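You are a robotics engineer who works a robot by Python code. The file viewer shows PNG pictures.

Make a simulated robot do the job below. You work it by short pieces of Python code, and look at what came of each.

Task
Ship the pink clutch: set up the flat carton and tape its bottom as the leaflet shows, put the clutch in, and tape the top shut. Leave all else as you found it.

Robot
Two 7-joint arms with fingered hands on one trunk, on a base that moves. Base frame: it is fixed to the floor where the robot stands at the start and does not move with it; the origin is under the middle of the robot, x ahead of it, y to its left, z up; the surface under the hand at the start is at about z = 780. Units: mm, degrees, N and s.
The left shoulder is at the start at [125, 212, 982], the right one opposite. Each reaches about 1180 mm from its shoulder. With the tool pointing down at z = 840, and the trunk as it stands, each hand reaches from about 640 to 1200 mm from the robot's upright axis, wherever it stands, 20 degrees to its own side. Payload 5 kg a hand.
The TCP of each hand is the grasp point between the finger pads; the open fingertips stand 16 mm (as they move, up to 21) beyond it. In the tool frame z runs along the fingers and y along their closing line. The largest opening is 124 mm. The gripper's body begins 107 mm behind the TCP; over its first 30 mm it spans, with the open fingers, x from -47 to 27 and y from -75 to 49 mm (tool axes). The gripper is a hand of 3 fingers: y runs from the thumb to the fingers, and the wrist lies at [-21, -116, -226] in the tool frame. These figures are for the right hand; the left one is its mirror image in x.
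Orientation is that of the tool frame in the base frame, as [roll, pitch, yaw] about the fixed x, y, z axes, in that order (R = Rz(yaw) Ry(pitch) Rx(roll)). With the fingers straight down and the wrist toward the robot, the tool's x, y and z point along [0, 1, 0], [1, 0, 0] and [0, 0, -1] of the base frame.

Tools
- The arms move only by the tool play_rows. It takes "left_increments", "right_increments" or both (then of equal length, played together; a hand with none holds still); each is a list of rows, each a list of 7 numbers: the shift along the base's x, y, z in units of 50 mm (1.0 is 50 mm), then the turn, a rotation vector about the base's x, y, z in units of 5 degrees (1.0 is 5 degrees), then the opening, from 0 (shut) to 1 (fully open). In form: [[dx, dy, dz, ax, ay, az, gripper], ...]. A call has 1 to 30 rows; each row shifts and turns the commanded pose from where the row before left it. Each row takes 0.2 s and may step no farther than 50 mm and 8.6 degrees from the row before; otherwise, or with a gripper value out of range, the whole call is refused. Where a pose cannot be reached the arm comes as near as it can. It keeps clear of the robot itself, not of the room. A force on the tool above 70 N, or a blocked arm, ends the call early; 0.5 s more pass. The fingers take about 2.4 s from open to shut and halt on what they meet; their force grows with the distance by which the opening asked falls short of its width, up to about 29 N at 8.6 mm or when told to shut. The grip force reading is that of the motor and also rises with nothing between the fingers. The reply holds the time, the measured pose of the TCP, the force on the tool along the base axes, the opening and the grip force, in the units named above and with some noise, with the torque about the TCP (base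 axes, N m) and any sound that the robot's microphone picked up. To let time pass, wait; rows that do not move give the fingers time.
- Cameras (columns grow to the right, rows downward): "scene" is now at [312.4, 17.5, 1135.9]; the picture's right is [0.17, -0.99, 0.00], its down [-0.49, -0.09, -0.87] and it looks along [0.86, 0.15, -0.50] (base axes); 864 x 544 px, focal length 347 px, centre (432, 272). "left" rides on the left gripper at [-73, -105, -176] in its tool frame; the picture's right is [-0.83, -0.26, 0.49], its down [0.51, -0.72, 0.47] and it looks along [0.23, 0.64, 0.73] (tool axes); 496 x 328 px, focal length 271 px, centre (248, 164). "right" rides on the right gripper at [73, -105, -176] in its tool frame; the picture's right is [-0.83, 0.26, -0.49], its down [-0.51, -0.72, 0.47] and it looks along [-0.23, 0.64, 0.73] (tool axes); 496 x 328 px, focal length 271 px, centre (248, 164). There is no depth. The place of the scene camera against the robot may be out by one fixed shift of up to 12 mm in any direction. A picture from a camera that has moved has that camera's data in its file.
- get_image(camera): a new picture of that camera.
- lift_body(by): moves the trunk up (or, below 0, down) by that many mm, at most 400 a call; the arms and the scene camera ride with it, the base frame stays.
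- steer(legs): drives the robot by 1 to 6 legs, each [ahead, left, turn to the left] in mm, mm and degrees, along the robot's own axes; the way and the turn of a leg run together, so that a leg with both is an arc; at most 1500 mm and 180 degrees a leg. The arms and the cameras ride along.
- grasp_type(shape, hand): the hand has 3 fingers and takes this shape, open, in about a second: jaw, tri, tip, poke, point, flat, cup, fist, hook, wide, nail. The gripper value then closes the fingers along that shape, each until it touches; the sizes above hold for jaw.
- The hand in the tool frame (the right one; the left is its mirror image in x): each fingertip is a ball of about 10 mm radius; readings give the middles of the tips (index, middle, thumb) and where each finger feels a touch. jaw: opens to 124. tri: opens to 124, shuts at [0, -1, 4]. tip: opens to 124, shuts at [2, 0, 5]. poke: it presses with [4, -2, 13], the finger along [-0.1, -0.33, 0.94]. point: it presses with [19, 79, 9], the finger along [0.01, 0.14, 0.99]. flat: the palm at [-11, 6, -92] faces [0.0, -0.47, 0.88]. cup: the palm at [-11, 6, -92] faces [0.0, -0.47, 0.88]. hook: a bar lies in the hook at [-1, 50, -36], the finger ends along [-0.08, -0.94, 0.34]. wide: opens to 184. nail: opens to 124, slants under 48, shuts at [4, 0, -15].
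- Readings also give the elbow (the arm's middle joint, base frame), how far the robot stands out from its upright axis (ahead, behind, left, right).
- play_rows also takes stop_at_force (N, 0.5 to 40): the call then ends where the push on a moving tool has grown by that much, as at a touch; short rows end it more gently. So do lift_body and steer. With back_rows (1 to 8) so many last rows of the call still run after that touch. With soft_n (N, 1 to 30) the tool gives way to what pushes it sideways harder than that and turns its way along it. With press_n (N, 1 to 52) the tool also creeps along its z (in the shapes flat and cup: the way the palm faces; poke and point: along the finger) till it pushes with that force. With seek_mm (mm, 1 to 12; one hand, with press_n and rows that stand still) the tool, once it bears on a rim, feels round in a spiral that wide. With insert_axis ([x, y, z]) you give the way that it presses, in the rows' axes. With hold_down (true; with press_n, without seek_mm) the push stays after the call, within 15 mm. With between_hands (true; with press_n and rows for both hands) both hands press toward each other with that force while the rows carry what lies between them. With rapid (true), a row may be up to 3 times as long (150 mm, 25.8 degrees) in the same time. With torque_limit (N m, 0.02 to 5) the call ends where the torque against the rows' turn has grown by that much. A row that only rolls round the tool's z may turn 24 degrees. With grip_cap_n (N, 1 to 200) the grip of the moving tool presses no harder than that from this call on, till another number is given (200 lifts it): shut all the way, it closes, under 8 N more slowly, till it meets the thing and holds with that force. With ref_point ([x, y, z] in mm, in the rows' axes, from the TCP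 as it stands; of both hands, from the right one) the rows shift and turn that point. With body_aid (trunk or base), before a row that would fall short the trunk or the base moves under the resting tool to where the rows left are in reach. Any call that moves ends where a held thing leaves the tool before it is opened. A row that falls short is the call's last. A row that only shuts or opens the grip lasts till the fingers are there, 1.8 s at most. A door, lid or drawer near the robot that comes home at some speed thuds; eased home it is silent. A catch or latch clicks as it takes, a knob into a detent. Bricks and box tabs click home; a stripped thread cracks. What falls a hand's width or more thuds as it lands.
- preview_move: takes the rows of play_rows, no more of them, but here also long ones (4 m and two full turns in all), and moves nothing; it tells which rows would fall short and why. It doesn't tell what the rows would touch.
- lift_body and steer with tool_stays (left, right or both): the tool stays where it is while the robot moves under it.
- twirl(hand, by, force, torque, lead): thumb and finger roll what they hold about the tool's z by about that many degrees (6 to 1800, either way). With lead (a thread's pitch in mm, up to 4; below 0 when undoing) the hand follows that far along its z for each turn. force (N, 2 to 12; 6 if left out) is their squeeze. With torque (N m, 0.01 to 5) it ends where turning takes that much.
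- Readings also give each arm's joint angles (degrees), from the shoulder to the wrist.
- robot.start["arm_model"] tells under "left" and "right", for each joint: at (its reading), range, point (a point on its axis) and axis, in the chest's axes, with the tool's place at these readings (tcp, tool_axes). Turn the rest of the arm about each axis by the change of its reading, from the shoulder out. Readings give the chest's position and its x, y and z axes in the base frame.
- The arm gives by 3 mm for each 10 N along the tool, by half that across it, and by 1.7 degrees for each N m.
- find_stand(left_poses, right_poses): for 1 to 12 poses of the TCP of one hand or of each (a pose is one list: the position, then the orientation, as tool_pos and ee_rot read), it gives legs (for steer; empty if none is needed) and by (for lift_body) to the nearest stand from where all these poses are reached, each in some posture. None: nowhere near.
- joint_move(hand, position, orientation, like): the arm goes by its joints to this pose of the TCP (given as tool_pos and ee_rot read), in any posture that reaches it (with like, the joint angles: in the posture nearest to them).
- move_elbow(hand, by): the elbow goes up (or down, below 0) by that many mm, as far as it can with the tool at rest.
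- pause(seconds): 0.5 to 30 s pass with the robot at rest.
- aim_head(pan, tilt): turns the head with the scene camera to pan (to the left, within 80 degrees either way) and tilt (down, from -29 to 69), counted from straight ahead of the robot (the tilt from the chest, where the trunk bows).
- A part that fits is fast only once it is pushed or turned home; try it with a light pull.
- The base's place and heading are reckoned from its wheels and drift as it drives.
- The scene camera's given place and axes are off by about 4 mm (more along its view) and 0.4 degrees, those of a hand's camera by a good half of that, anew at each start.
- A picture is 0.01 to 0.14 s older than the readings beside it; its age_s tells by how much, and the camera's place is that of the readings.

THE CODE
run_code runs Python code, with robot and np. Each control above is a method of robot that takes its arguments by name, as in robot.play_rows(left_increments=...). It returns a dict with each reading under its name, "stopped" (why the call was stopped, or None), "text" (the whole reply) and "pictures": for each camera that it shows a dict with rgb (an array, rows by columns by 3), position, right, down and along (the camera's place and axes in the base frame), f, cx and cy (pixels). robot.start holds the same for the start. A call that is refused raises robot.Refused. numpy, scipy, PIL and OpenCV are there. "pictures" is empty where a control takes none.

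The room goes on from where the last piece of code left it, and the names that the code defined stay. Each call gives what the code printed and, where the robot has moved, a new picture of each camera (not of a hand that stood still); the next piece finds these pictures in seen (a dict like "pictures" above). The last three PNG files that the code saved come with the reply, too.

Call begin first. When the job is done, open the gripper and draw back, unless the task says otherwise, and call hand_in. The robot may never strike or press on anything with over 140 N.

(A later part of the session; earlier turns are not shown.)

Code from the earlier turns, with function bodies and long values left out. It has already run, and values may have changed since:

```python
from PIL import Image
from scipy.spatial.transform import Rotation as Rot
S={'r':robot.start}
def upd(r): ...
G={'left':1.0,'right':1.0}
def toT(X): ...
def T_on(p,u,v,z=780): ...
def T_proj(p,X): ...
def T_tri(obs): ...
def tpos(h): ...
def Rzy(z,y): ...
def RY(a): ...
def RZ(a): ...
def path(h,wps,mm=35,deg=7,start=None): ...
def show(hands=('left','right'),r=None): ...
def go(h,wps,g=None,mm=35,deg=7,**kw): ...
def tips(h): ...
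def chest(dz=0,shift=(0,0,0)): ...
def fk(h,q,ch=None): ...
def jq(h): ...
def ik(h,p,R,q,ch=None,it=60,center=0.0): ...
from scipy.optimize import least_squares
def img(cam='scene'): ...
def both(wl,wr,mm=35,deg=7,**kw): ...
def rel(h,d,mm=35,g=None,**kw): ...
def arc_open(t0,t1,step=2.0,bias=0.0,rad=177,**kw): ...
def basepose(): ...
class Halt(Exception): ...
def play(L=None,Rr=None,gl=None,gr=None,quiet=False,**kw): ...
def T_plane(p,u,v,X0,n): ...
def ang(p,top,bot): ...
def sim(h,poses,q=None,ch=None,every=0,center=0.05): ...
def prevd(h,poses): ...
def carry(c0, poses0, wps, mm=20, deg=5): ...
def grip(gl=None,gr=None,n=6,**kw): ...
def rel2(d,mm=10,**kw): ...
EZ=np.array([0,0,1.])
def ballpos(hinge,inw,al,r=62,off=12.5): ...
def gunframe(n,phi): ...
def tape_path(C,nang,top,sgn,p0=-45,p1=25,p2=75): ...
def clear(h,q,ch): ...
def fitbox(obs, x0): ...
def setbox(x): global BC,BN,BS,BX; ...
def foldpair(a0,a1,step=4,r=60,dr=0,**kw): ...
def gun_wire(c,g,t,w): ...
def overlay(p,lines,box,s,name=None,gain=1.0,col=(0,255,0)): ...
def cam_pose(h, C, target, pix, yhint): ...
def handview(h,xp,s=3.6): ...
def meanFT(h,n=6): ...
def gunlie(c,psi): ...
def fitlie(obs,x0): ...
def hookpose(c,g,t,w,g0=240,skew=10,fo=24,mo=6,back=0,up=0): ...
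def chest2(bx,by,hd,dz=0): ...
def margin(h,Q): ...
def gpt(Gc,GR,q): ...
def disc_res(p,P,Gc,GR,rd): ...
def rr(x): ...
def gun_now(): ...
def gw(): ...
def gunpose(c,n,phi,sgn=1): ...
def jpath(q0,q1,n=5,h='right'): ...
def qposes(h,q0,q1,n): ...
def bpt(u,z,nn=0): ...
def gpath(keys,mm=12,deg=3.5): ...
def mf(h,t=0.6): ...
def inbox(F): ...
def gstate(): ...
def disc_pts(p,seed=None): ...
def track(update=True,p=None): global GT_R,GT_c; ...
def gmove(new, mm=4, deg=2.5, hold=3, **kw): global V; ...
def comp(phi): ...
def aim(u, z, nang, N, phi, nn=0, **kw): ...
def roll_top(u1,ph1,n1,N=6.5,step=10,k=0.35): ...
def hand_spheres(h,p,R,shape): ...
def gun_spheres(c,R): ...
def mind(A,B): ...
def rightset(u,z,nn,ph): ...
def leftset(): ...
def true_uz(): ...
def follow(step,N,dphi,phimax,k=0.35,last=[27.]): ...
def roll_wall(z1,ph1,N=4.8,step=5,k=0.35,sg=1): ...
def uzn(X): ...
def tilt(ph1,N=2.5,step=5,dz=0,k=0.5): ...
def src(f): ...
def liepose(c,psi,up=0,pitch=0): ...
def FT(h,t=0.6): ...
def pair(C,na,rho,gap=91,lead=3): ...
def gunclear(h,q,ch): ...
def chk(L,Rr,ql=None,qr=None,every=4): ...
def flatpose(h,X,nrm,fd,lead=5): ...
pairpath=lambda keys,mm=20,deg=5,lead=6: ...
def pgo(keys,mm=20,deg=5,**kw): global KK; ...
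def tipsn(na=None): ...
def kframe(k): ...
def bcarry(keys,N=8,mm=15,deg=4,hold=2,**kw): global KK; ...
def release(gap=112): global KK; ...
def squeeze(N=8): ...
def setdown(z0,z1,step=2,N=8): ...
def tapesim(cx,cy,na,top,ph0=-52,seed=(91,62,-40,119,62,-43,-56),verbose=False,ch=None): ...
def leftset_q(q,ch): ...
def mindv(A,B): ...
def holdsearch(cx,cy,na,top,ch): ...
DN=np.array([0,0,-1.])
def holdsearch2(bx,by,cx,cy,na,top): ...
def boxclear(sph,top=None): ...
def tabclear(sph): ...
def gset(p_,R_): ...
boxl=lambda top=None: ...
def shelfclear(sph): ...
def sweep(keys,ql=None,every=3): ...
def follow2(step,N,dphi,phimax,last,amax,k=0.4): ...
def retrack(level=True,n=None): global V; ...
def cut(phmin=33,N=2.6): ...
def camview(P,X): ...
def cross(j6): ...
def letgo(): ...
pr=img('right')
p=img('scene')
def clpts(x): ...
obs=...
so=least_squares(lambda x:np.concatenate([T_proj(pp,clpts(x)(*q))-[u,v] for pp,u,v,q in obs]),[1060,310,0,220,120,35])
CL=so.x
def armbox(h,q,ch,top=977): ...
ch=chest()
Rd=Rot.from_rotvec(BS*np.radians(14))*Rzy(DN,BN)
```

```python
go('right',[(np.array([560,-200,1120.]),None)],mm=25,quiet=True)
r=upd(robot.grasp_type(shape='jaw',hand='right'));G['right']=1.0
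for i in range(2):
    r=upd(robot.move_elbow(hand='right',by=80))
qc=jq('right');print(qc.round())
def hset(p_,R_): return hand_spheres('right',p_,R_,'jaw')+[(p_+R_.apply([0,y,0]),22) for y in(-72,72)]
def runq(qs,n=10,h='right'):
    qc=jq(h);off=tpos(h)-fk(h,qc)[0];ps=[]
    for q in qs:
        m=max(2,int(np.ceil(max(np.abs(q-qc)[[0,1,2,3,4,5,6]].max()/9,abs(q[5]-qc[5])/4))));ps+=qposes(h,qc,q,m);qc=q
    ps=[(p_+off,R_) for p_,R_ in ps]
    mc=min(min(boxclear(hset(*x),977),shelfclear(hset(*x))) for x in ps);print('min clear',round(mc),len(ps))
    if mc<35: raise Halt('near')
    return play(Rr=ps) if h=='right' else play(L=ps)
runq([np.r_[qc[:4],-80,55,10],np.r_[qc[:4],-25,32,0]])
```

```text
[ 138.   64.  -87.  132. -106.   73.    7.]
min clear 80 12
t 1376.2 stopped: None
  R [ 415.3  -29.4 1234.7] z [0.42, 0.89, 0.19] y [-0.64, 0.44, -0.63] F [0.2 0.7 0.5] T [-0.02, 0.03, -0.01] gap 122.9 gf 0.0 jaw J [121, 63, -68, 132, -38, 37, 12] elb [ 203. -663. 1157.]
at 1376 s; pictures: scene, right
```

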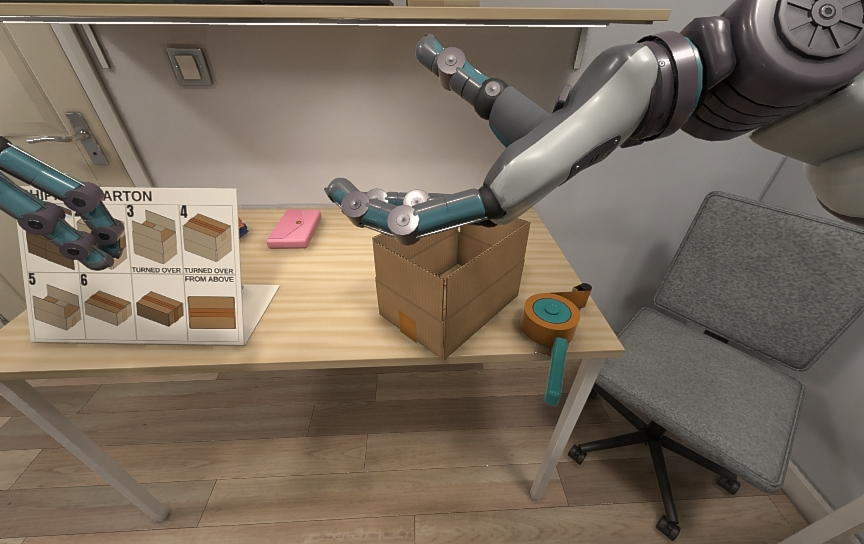

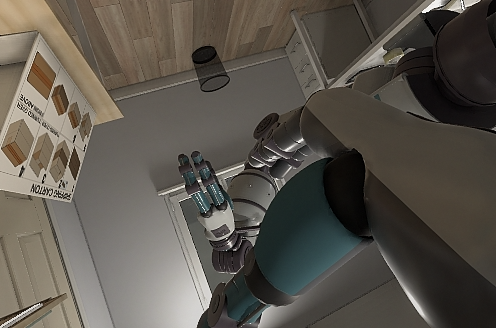

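```python
pr=img('right');print('bin',T_on(pr,205,56,0),T_on(pr,295,60,0),T_on(pr,320,85,0))
qc=jq('right');qa=qc.copy();qa[5]=-26;runq([qa])
RCL=Rzy(DN,[0,1,0])
qt=ik('right',np.array([540,-150,1090.]),RZ(-15)*RCL,[125,55,-74,115,82,-65,-20],it=80,center=0.02)[0];print(qt)
qc=jq('right');qm=(qc+qt)/2;qm[5]=-48
runq([qm,qt])
```

```text
bin [-113.5 1934.6    0. ] [-1247.3  2472.5     0. ] [-2254.8  3671.4     0. ]
min clear 265 16
t 1381.8 stopped: None
  R [ 547.5 -151.1 1427.9] z [0.71, 0.04, 0.7] y [-0.06, 1.0, 0.01] F [ 0.9 -0.  -0.1] T [-0.01, -0.06, -0.02] gap 122.9 gf 0.0 jaw J [127, 64, -73, 132, -38, -27, 14] elb [ 201. -664. 1166.]
[124.1  50.8 -69.2 108.1 107.6 -74.5 -16. ]
min clear 92 18
t 1386.1 stopped: None
  R [ 539.3 -148.6 1093.9] z [0.0, -0.0, -1.0] y [0.26, 0.97, 0.0] F [0.6 0.1 0.1] T [0.02, 0.02, 0.01] gap 122.9 gf 0.0 jaw J [141, 53, -90, 108, 116, -64, -20] elb [ 260. -612. 1240.]
at 1386 s; pictures: scene, right
```

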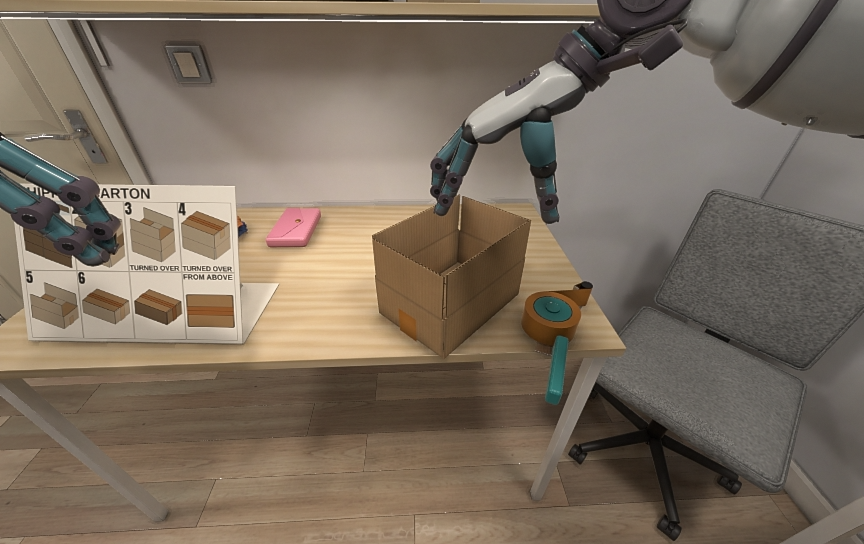

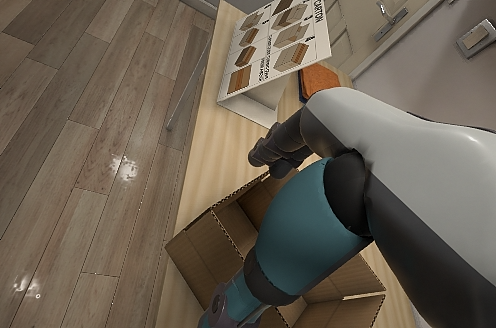

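```python
go('right',[(np.array([480,-285,1094.]),RZ(-18)*RCL)],mm=30,quiet=True)
r=upd(robot.lift_body(by=50))
r=upd(robot.steer(legs=[[0,240,0],[208,0,0],[0,0,18]]));show();print(basepose())
p=img('scene')
def clwire(x=None):
    f=clpts(CL if x is None else x);return [[f(i,j,k) for i,j in((1,1),(1,-1),(-1,-1),(-1,1),(1,1))] for k in(0,1)]
uv=T_proj(p,clpts(CL)(0,0,1)).astype(int);overlay(p,clwire(),(uv[0]-90,uv[1]-60,uv[0]+90,uv[1]+60),7,'z.png')
```

```text
t 1396.6 stopped: None
  L [ 470.5  712.2 1172.2] z [0.0, -0.0, -1.0] y [0.53, -0.85, 0.0] F [ 0.9  0.2 -0.1] T [0.01, 0.02, 0.01] gap 117.1 gf 0.1 jaw J [78, 68, -8, 115, 115, -102, -27] elb [ 117.  896. 1088.]
  R [ 735.6  147.6 1143.3] z [0.0, 0.0, -1.0] y [0.01, 1.0, 0.0] F [-0.1  0.3  0.9] T [0.01, -0.04, -0.01] gap 122.9 gf 0.0 jaw J [100, 61, -40, 114, 107, -88, -19] elb [ 574. -293. 1128.]
(array([ 79.2, 202.7]), 17.1)
at 1397 s; pictures: scene, right, left, z.png
```

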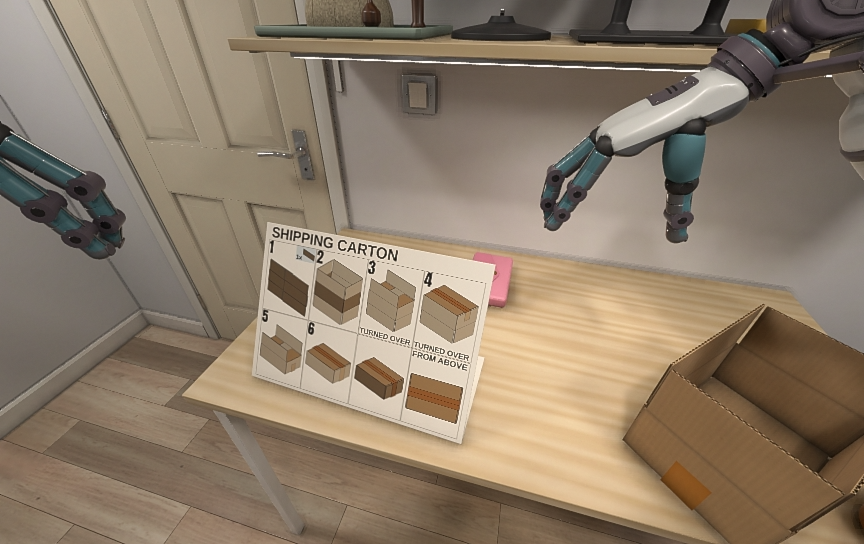

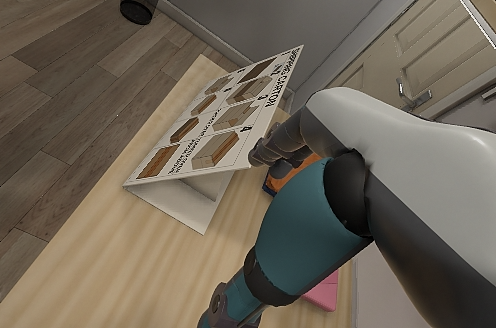

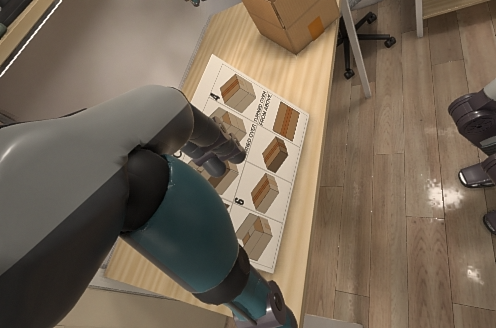

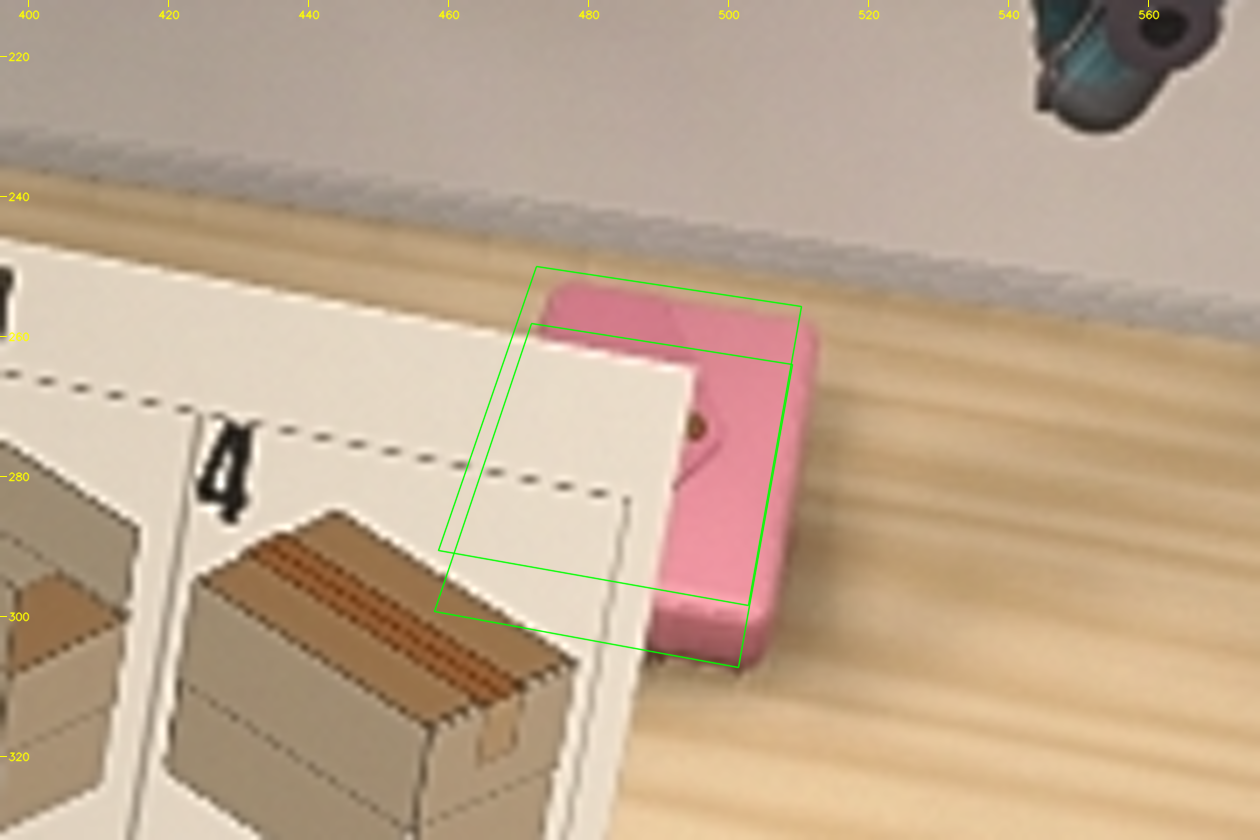

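```python
r=upd(robot.move_elbow(hand='right',by=120));print(jq('right').round(),toT(r['right_elbow']).round())
ch=chest()
W=[(np.array([770,125,965.]),RCL),(np.array([930,170,940.]),RCL),(np.array([1051,306,900.]),RCL)]
ps=path('right',W,25,5);Q,w=sim('right',ps,every=0)
for i in range(0,len(Q),3): print(ps[i][0].round(),Q[i].round(),clear('right',Q[i],ch),round(armbox('right',Q[i],ch)),round(boxclear(hset(*ps[i]),977)))
prevd('right',ps)
go('right',W[:2],mm=25)
ch=chest();print(clear('right',jq('right'),ch),armbox('right',jq('right'),ch))
```

```text
[135.  69. -85. 114. 118. -72. -26.] [ 537. -330. 1248.]
[ 739.  146. 1121.] [131.  70. -83. 114. 117. -71. -27.] (np.float64(75.28882335912468), 'shelf') 232 137
[ 753.  137. 1054.] [122.  71. -80. 114. 113. -67. -31.] (np.float64(59.70090721995116), 'shelf') 191 82
[766. 128. 987.] [113.  72. -79. 113. 110. -64. -35.] (np.float64(70.84560180646912), 'shelf') 141 52
[816. 138. 958.] [109.  67. -77. 105. 109. -64. -40.] (np.float64(59.138224676220815), 'shelf') 115 94
[884. 157. 947.] [107.  59. -74.  93. 108. -67. -44.] (np.float64(54.38639971389739), 'shelf') 102 151
[945. 187. 935.] [107.  51. -72.  80. 107. -70. -49.] (np.float64(66.5277118776396), 'shelf') 83 187
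[990. 238. 920.] [106.  42. -70.  69. 105. -71. -52.] (np.float64(81.5266977121571), 'shelf') 68 236
[1036.  289.  905.] [107.  31. -68.  54. 102. -73. -57.] (np.float64(91.67140937567024), 'shelf') 63 294
right ['every row is in reach']
t 1405.3 stopped: None
  R [930.3 166.9 939.4] z [-0.0, 0.0, -1.0] y [0.0, 1.0, 0.0] F [-0.3  0.2 -0.9] T [0.0, -0.01, -0.01] gap 122.9 gf 0.0 jaw J [119, 55, -90, 84, 117, -63, -51] elb [ 621. -241. 1180.]
(np.float64(63.715929004074496), 'shelf') 114.23254735312906
at 1405 s; pictures: scene, right
```

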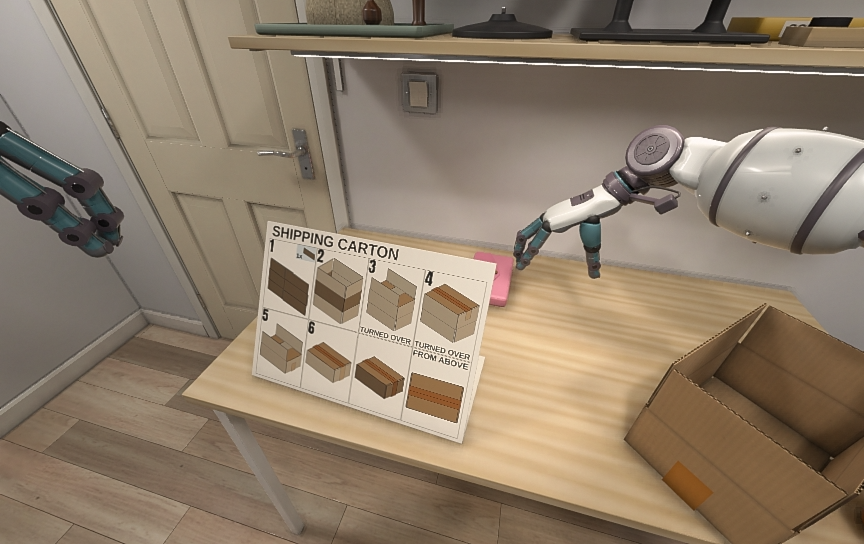

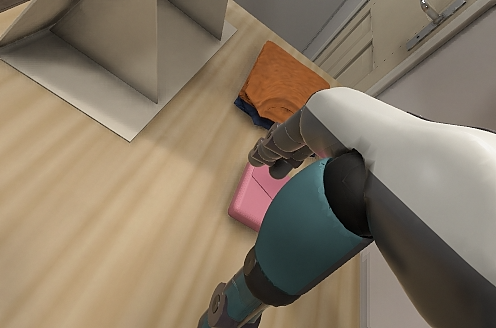

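```python
go('right',[(np.array([1075,290,915.]),RCL)],mm=25)
ch=chest();print(clear('right',jq('right'),ch),armbox('right',jq('right'),ch))
prA=img('right');a=overlay(prA,clwire(),(20,60,320,328),3.3,None,1.3)
go('right',[(np.array([1051,306,865.]),RCL)],mm=20)
prB=img('right');b=overlay(prB,clwire(),(20,60,320,328),3.3,None,1.3);Image.fromarray(a).save('z.png');Image.fromarray(b).save('z2.png')
```

```text
t 1409.5 stopped: None
  R [1073.8  289.2  912.6] z [-0.0, 0.0, -1.0] y [0.0, 1.0, 0.0] F [ 0.  -0.8 -0.4] T [0.01, 0.01, 0.03] gap 122.9 gf 0.0 jaw J [116, 26, -88, 39, 121, -70, -66] elb [ 701.  -17. 1161.]
(np.float64(64.25739477617844), 'shelf') 118.50294601376777
t 1410.8 stopped: None
  R [1053.   308.1  866.4] z [0.0, -0.0, -1.0] y [-0.01, 1.0, -0.0] F [0.3 0.3 0.2] T [-0.02, 0.0, 0.04] gap 122.9 gf 0.2 jaw J [114, 28, -90, 45, 121, -65, -65] elb [ 692.  -27. 1140.]
at 1411 s; pictures: scene, right, z.png, z2.png
```

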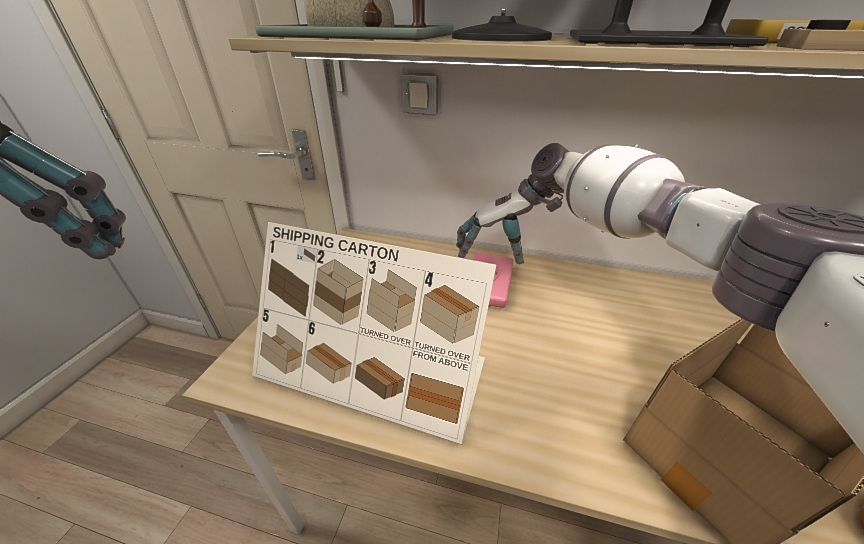

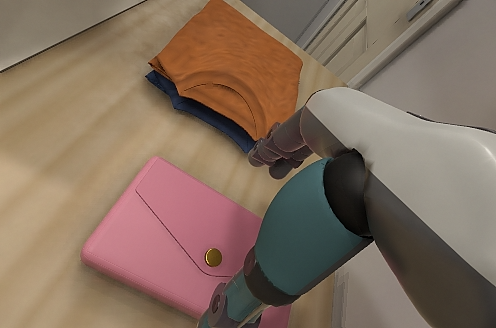

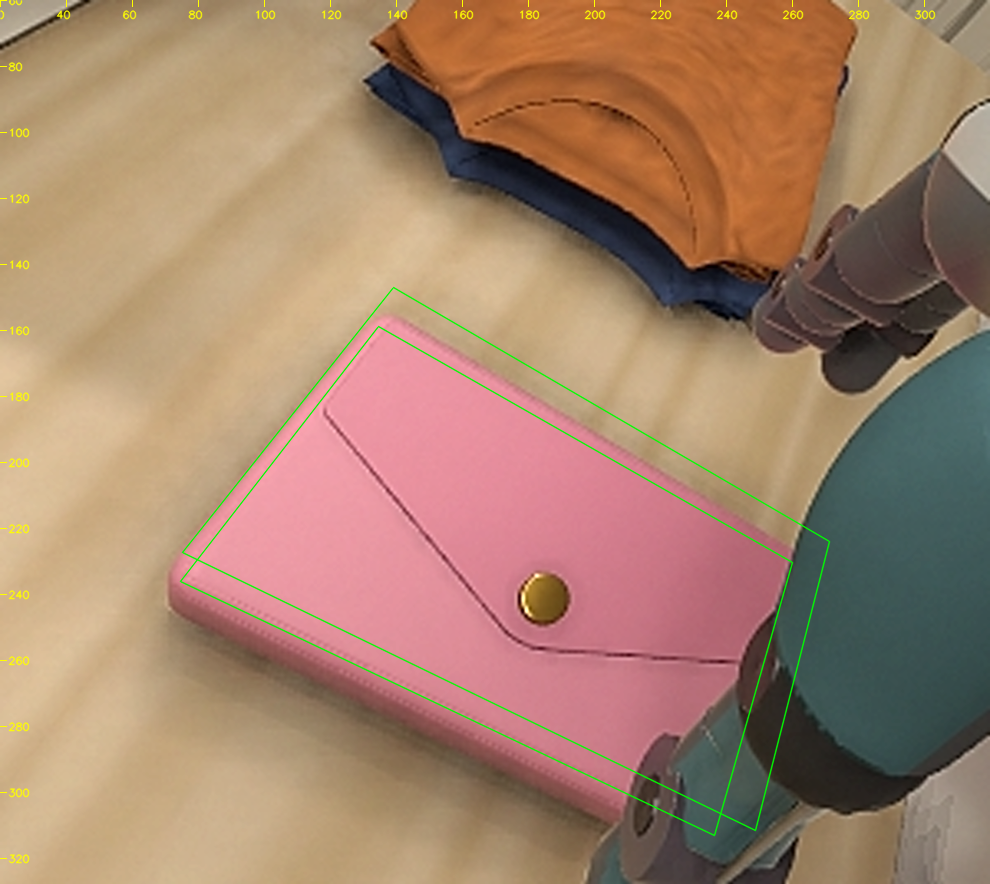

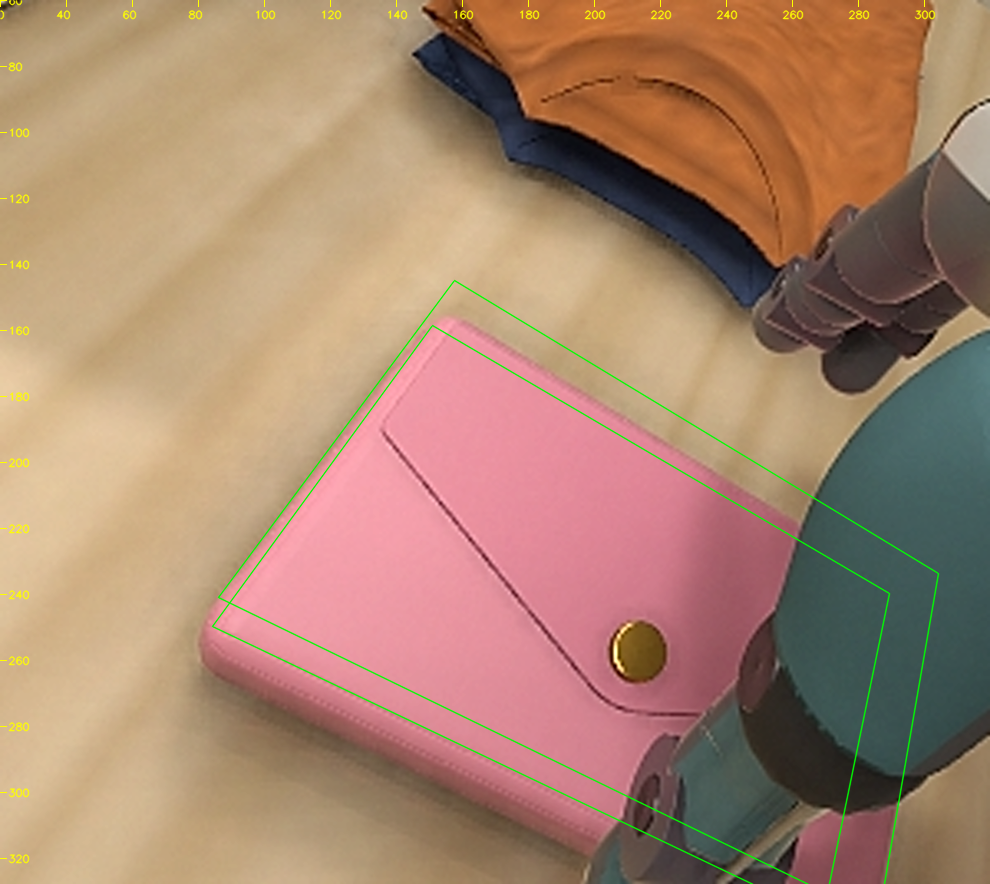

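```python
print('button',T_tri([(prA,184.8,241.2),(prB,213.3,257.3)]))
for nm,pp,pts,z in(('left edge',prB,[(162,158),(261,218)],805),('right edge',prB,[(87,265.5),(198,318)],783),('near',prB,[(85,244),(150,160)],803),('left edge A',prA,[(144,157),(259,226)],805),('right A',prA,[(77,247.5),(206,308)],783),('near A',prA,[(75,227),(132,158)],803)):
    print(nm,[T_on(pp,u,v,z)[:2].round(1).tolist() for u,v in pts])
print('clothes',T_on(prB,174,108,783),T_on(prB,247,152,783))
print(tips('right'))
```

```text
button (array([1048.5,  288.2,  823.8]), array([0.5, 0.5]))
left edge [[967.8, 360.0], [1089.8, 356.8]]
right edge [[964.7, 251.4], [1067.7, 249.1]]
near [[955.8, 260.4], [959.3, 352.4]]
left edge A [[967.9, 362.1], [1131.5, 356.2]]
right A [[964.2, 252.6], [1107.1, 250.1]]
near A [[954.5, 263.1], [957.8, 354.5]]
clothes [945.4 446.3 783. ] [1053.8  449.5  783. ]
[array([1043.6,  377.6,  862.1]), array([1068.3,  379.8,  861.3]), array([1053. ,  236.2,  865.1])]
at 1411 s; pictures: none, as the robot has not moved
```

```python
RG=RZ(-1.6)*RCL
go('right',[(np.array([1050,304.5,835.]),RG)],mm=10,quiet=True)
print(tpos('right'),tips('right'))
if abs(tpos('right')[1]-304.5)>1.2: go('right',[(np.array([1050,304.5,833.]),RG)],mm=10,quiet=True)
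go('right',[(np.array([1050,304.5,800.]),RG)],mm=4,stop_at_force=3)
ch=chest();print(armbox('right',jq('right'),ch),tips('right'))
```

```text
[1050.8  305.4  835. ] [array([1043.8,  375.1,  830.8]), array([1068.6,  376.5,  829.9]), array([1048.3,  233.5,  833.5])]
t 1416.3 stopped: None
  R [1048.2  305.   800.8] z [0.0, 0.0, -1.0] y [0.03, 1.0, 0.0] F [-0.   0.8  0.2] T [0.04, 0.02, 0.05] gap 123.1 gf 0.0 jaw J [110, 28, -90, 44, 121, -60, -66] elb [ 690.  -29. 1109.]
   > right_touch: [[9.5, 55.1, -11.1], -, -]
64.68207689486712 [array([1041.1,  376.3,  796.9]), array([1066. ,  376.1,  795.9]), array([1045.7,  233.1,  799.2])]
at 1416 s; pictures: scene, right
```

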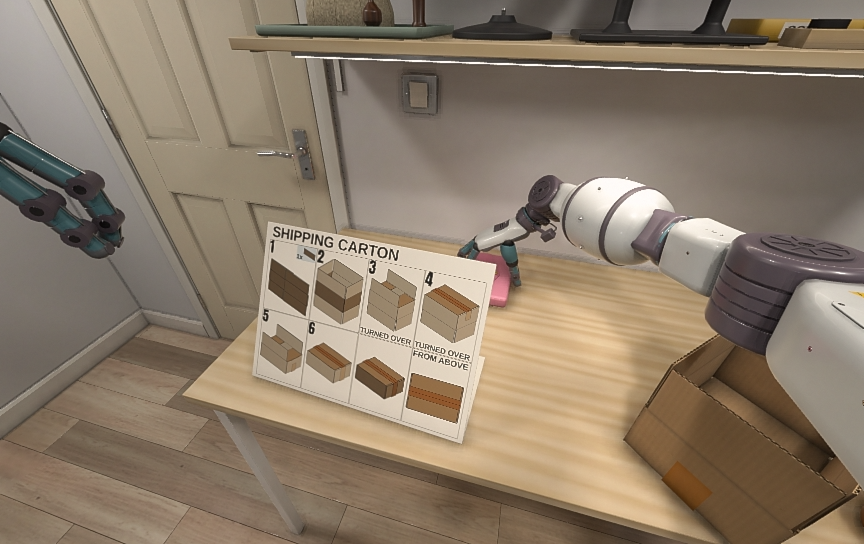

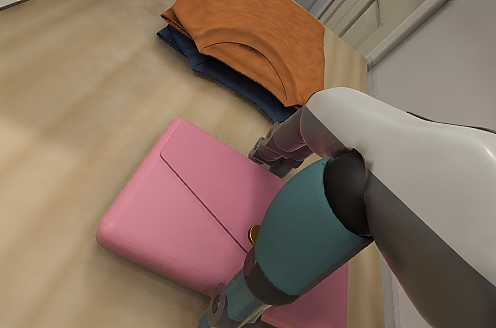

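```python
rel('right',[1,2,2.5],quiet=True)
grip(gr=0.6,n=8,grip_cap_n=16);print(S['r']['right_fingertips'])
rel('right',[0,0,14],mm=3);print(FT('right',1.0),S['r']['right_finger_gap'],S['r'].get('right_touch'))
```

```text
t 1422.0 stopped: None
  R [1049.2  307.3  802.7] z [-0.0, -0.0, -1.0] y [0.03, 1.0, -0.0] F [-0.5  0.  -1.1] T [-0.06, 0.01, 0.02] gap 107.5 gf 16.0 jaw J [110, 27, -90, 44, 120, -61, -66] elb [ 691.  -25. 1109.]
   > left_mean force: [-0.11, -0.21, -0.09]
   > right_mean force: [-0.13, -0.22, 0.03]
   > right_touch: [[7.8, 54.2, 3.8], [-16.1, 53.6, 5.7], [0.4, -56.1, -8.8]]
[[8.0, 60.3, 4.3], [-15.9, 61.9, 4.8], [-0.4, -66.5, 4.2]]
t 1423.3 stopped: None
  R [1050.1  306.2  816.7] z [-0.0, -0.0, -1.0] y [0.03, 1.0, -0.0] F [ 0.3 -0.6 -2.4] T [-0.01, -0.0, 0.0] gap 107.8 gf 16.3 jaw J [111, 28, -89, 45, 120, -62, -65] elb [ 689.  -28. 1115.]
   > right_touch: [[9.1, 53.0, 5.5], [-15.8, 54.0, 5.5], [1.7, -57.2, -8.8]]
(array([ 0.1, -0.2, -2.5]), array([ 0.,  0., -0.])) 107.8 [[9.4, 53.2, 5.4], [-16.6, 53.6, 4.7], [1.3, -56.8, -8.7]]
at 1424 s; pictures: scene, right
```

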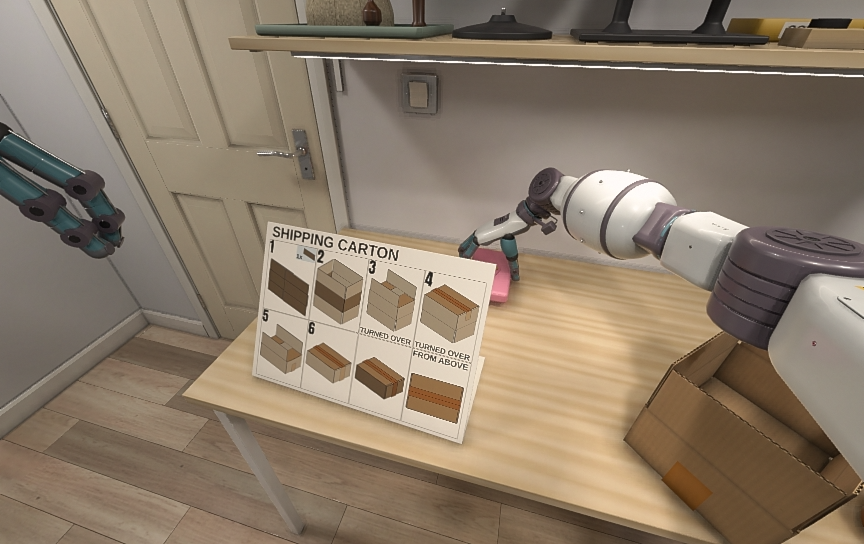

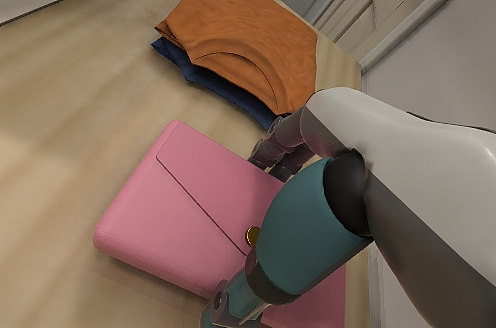

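```python
PCL=img('right')
W=[(np.array([1050,303,870.]),RG),(np.array([935,170,925.]),RCL),(np.array([775,145,965.]),RCL),(np.array([736,145,1105.]),RCL)]
ps=path('right',W,18,4);ch=chest();Q,w=sim('right',ps)
print(min(clear('right',q,ch)[0] for q in Q),min(armbox('right',q,ch) for q in Q))
go('right',W,mm=18);print(S['r']['right_finger_gap'])
```

```text
58.132993048182826 66.03669870342762
t 1434.3 stopped: None
  R [ 736.7  146.5 1104.1] z [0.0, 0.01, -1.0] y [-0.0, 1.0, 0.01] F [-0.3  0.  -2.4] T [-0.03, -0.01, 0.01] gap 106.4 gf 15.9 jaw J [131, 70, -85, 115, 117, -69, -28] elb [ 532. -339. 1232.]
   > right_touch: [[7.5, 52.4, 5.4], [-15.5, 52.7, 6.4], [1.0, -56.7, -9.4]]
106.4
at 1434 s; pictures: scene, right
```

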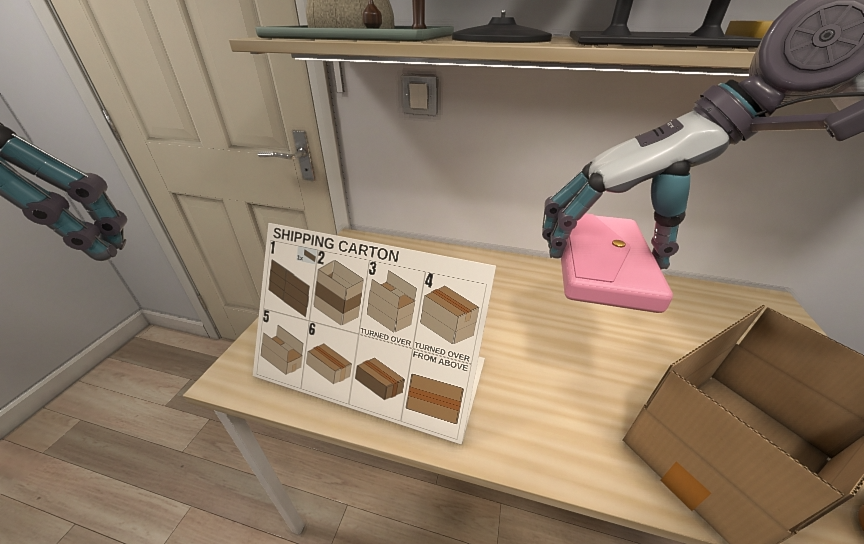

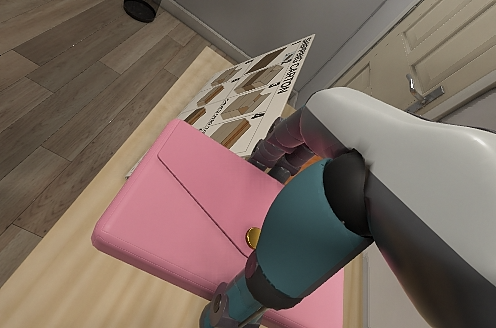

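```python
b,hd=basepose()
r=upd(robot.steer(legs=[[0,0,float(-hd)]]));b,hd=basepose();print(b,hd)
d=RZ(-hd).apply([-67-b[0],-39-b[1],0])
r=upd(robot.steer(legs=[[float(d[0]),0,0],[0,float(d[1]),0]]));print(basepose())
r=upd(robot.lift_body(by=-45));show()
p=img('scene');overlay(p,boxl(977),(340,170,600,410),4.4,'z.png')
print('table corner',T_on(p,642,377,779.5))
```

```text
[ 75.7 200.3] -0.7
(array([-63.6, -40.4]), -0.6)
t 1443.2 stopped: None
  L [ 467.3  331.4 1127.4] z [-0.0, -0.0, -1.0] y [0.25, -0.97, 0.0] F [-0.1  0.1 -0.7] T [0.02, -0.04, 0.01] gap 117.1 gf 0.1 jaw J [78, 68, -6, 116, 116, -102, -27] elb [ 182.  611. 1044.]
  R [ 547.1 -291.7 1059.6] z [0.0, 0.01, -1.0] y [0.3, 0.95, 0.01] F [-0.1 -0.  -2.7] T [0.02, -0.02, -0.05] gap 106.2 gf 16.1 jaw J [96, 63, -38, 116, 105, -85, -22] elb [ 244. -668. 1066.]
   > right_touch: [[8.7, 51.8, 4.6], [-15.9, 52.1, 5.5], [0.6, -57.8, -10.1]]
table corner [ 557.1 -449.8  779.5]
at 1443 s; pictures: scene, right, left, z.png
```

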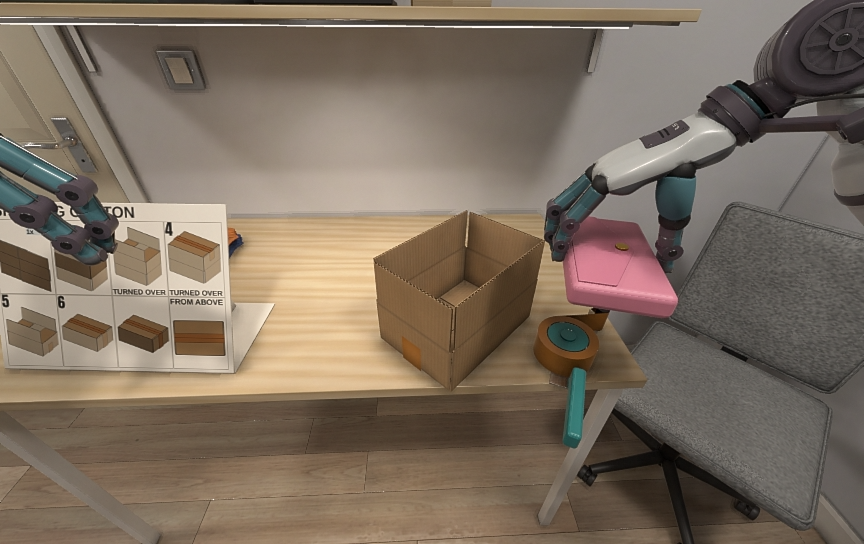

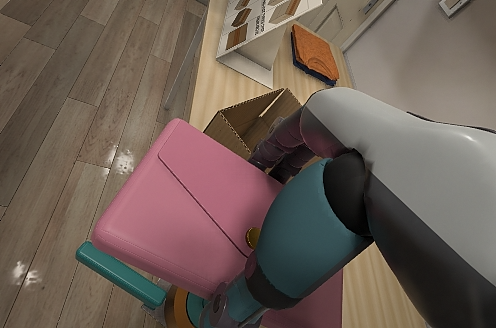

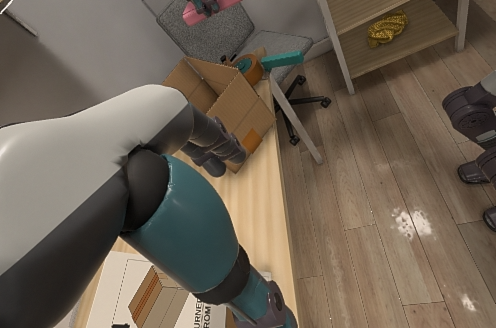

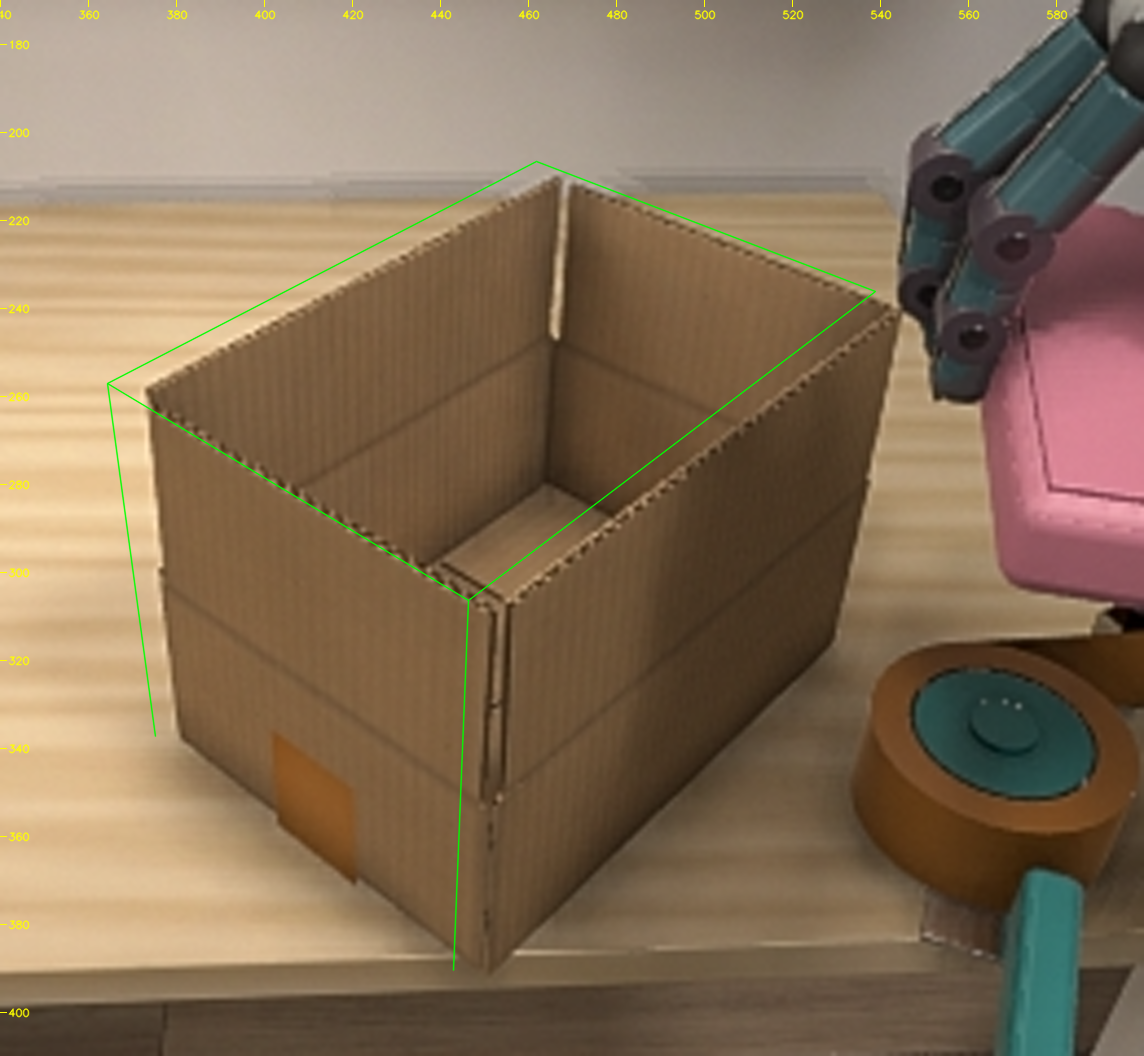

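```python
zf=976
x=fitbox([(p,372,256.5,(131.5,90,zf)),(p,452.5,305,(131.5,-90,zf)),(p,543.5,237.5,(-131.5,-90,zf)),(p,467,207.5,(-131.5,90,zf)),(p,380,336,(131.5,91,783)),(p,450,389,(131.5,-91,783)),(p,528.5,313,(-131.5,-91,783))],BX);setbox(x)
RD0=Rzy(DN,BN)
psL=path('left',[(np.array([560,215,1075.]),RZ(20)*Rzy(DN,[0,-1,0]))],20,4)
psR=path('right',[(bpt(0,1045,0),RD0)],18,3.5);prevd('left',psL);prevd('right',psR)
play(L=psL,Rr=psR)
pl=img('left');pr=img('right');overlay(pr,boxl(977),(0,0,496,328),2.8,'z.png',1.3);overlay(pl,boxl(977),(100,0,400,260),4,'z2.png')
```

```text
box [ 704.2 -129.1   44.1] res [-0.6  0.3  0.5  0.9  0.9 -1.3  0.8 -0.9  0.5 -0.1 -1.   0.1 -1.1 -0.2]
left ['every row is in reach']
right ['every row is in reach']
t 1448.4 stopped: None
  L [ 561.4  211.2 1075.8] z [0.01, -0.0, -1.0] y [0.34, -0.94, 0.01] F [-0.2 -0.4  0. ] T [-0.02, -0.02, -0.01] gap 117.1 gf 0.0 jaw J [89, 54, -24, 115, 99, -96, -17] elb [ 292.  553. 1015.]
  R [ 703.2 -129.2 1048.4] z [-0.0, -0.0, -1.0] y [0.72, 0.69, -0.01] F [ 0.4  0.  -2.4] T [-0.02, -0.03, 0.03] gap 106.2 gf 16.4 jaw J [106, 39, -51, 104, 74, -84, 12] elb [ 403. -530. 1055.]
   > right_touch: [[8.4, 51.9, 4.8], [-16.0, 52.6, 5.8], [-0.8, -58.3, -9.6]]
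at 1448 s; pictures: scene, right, left, z.png, z2.png
```

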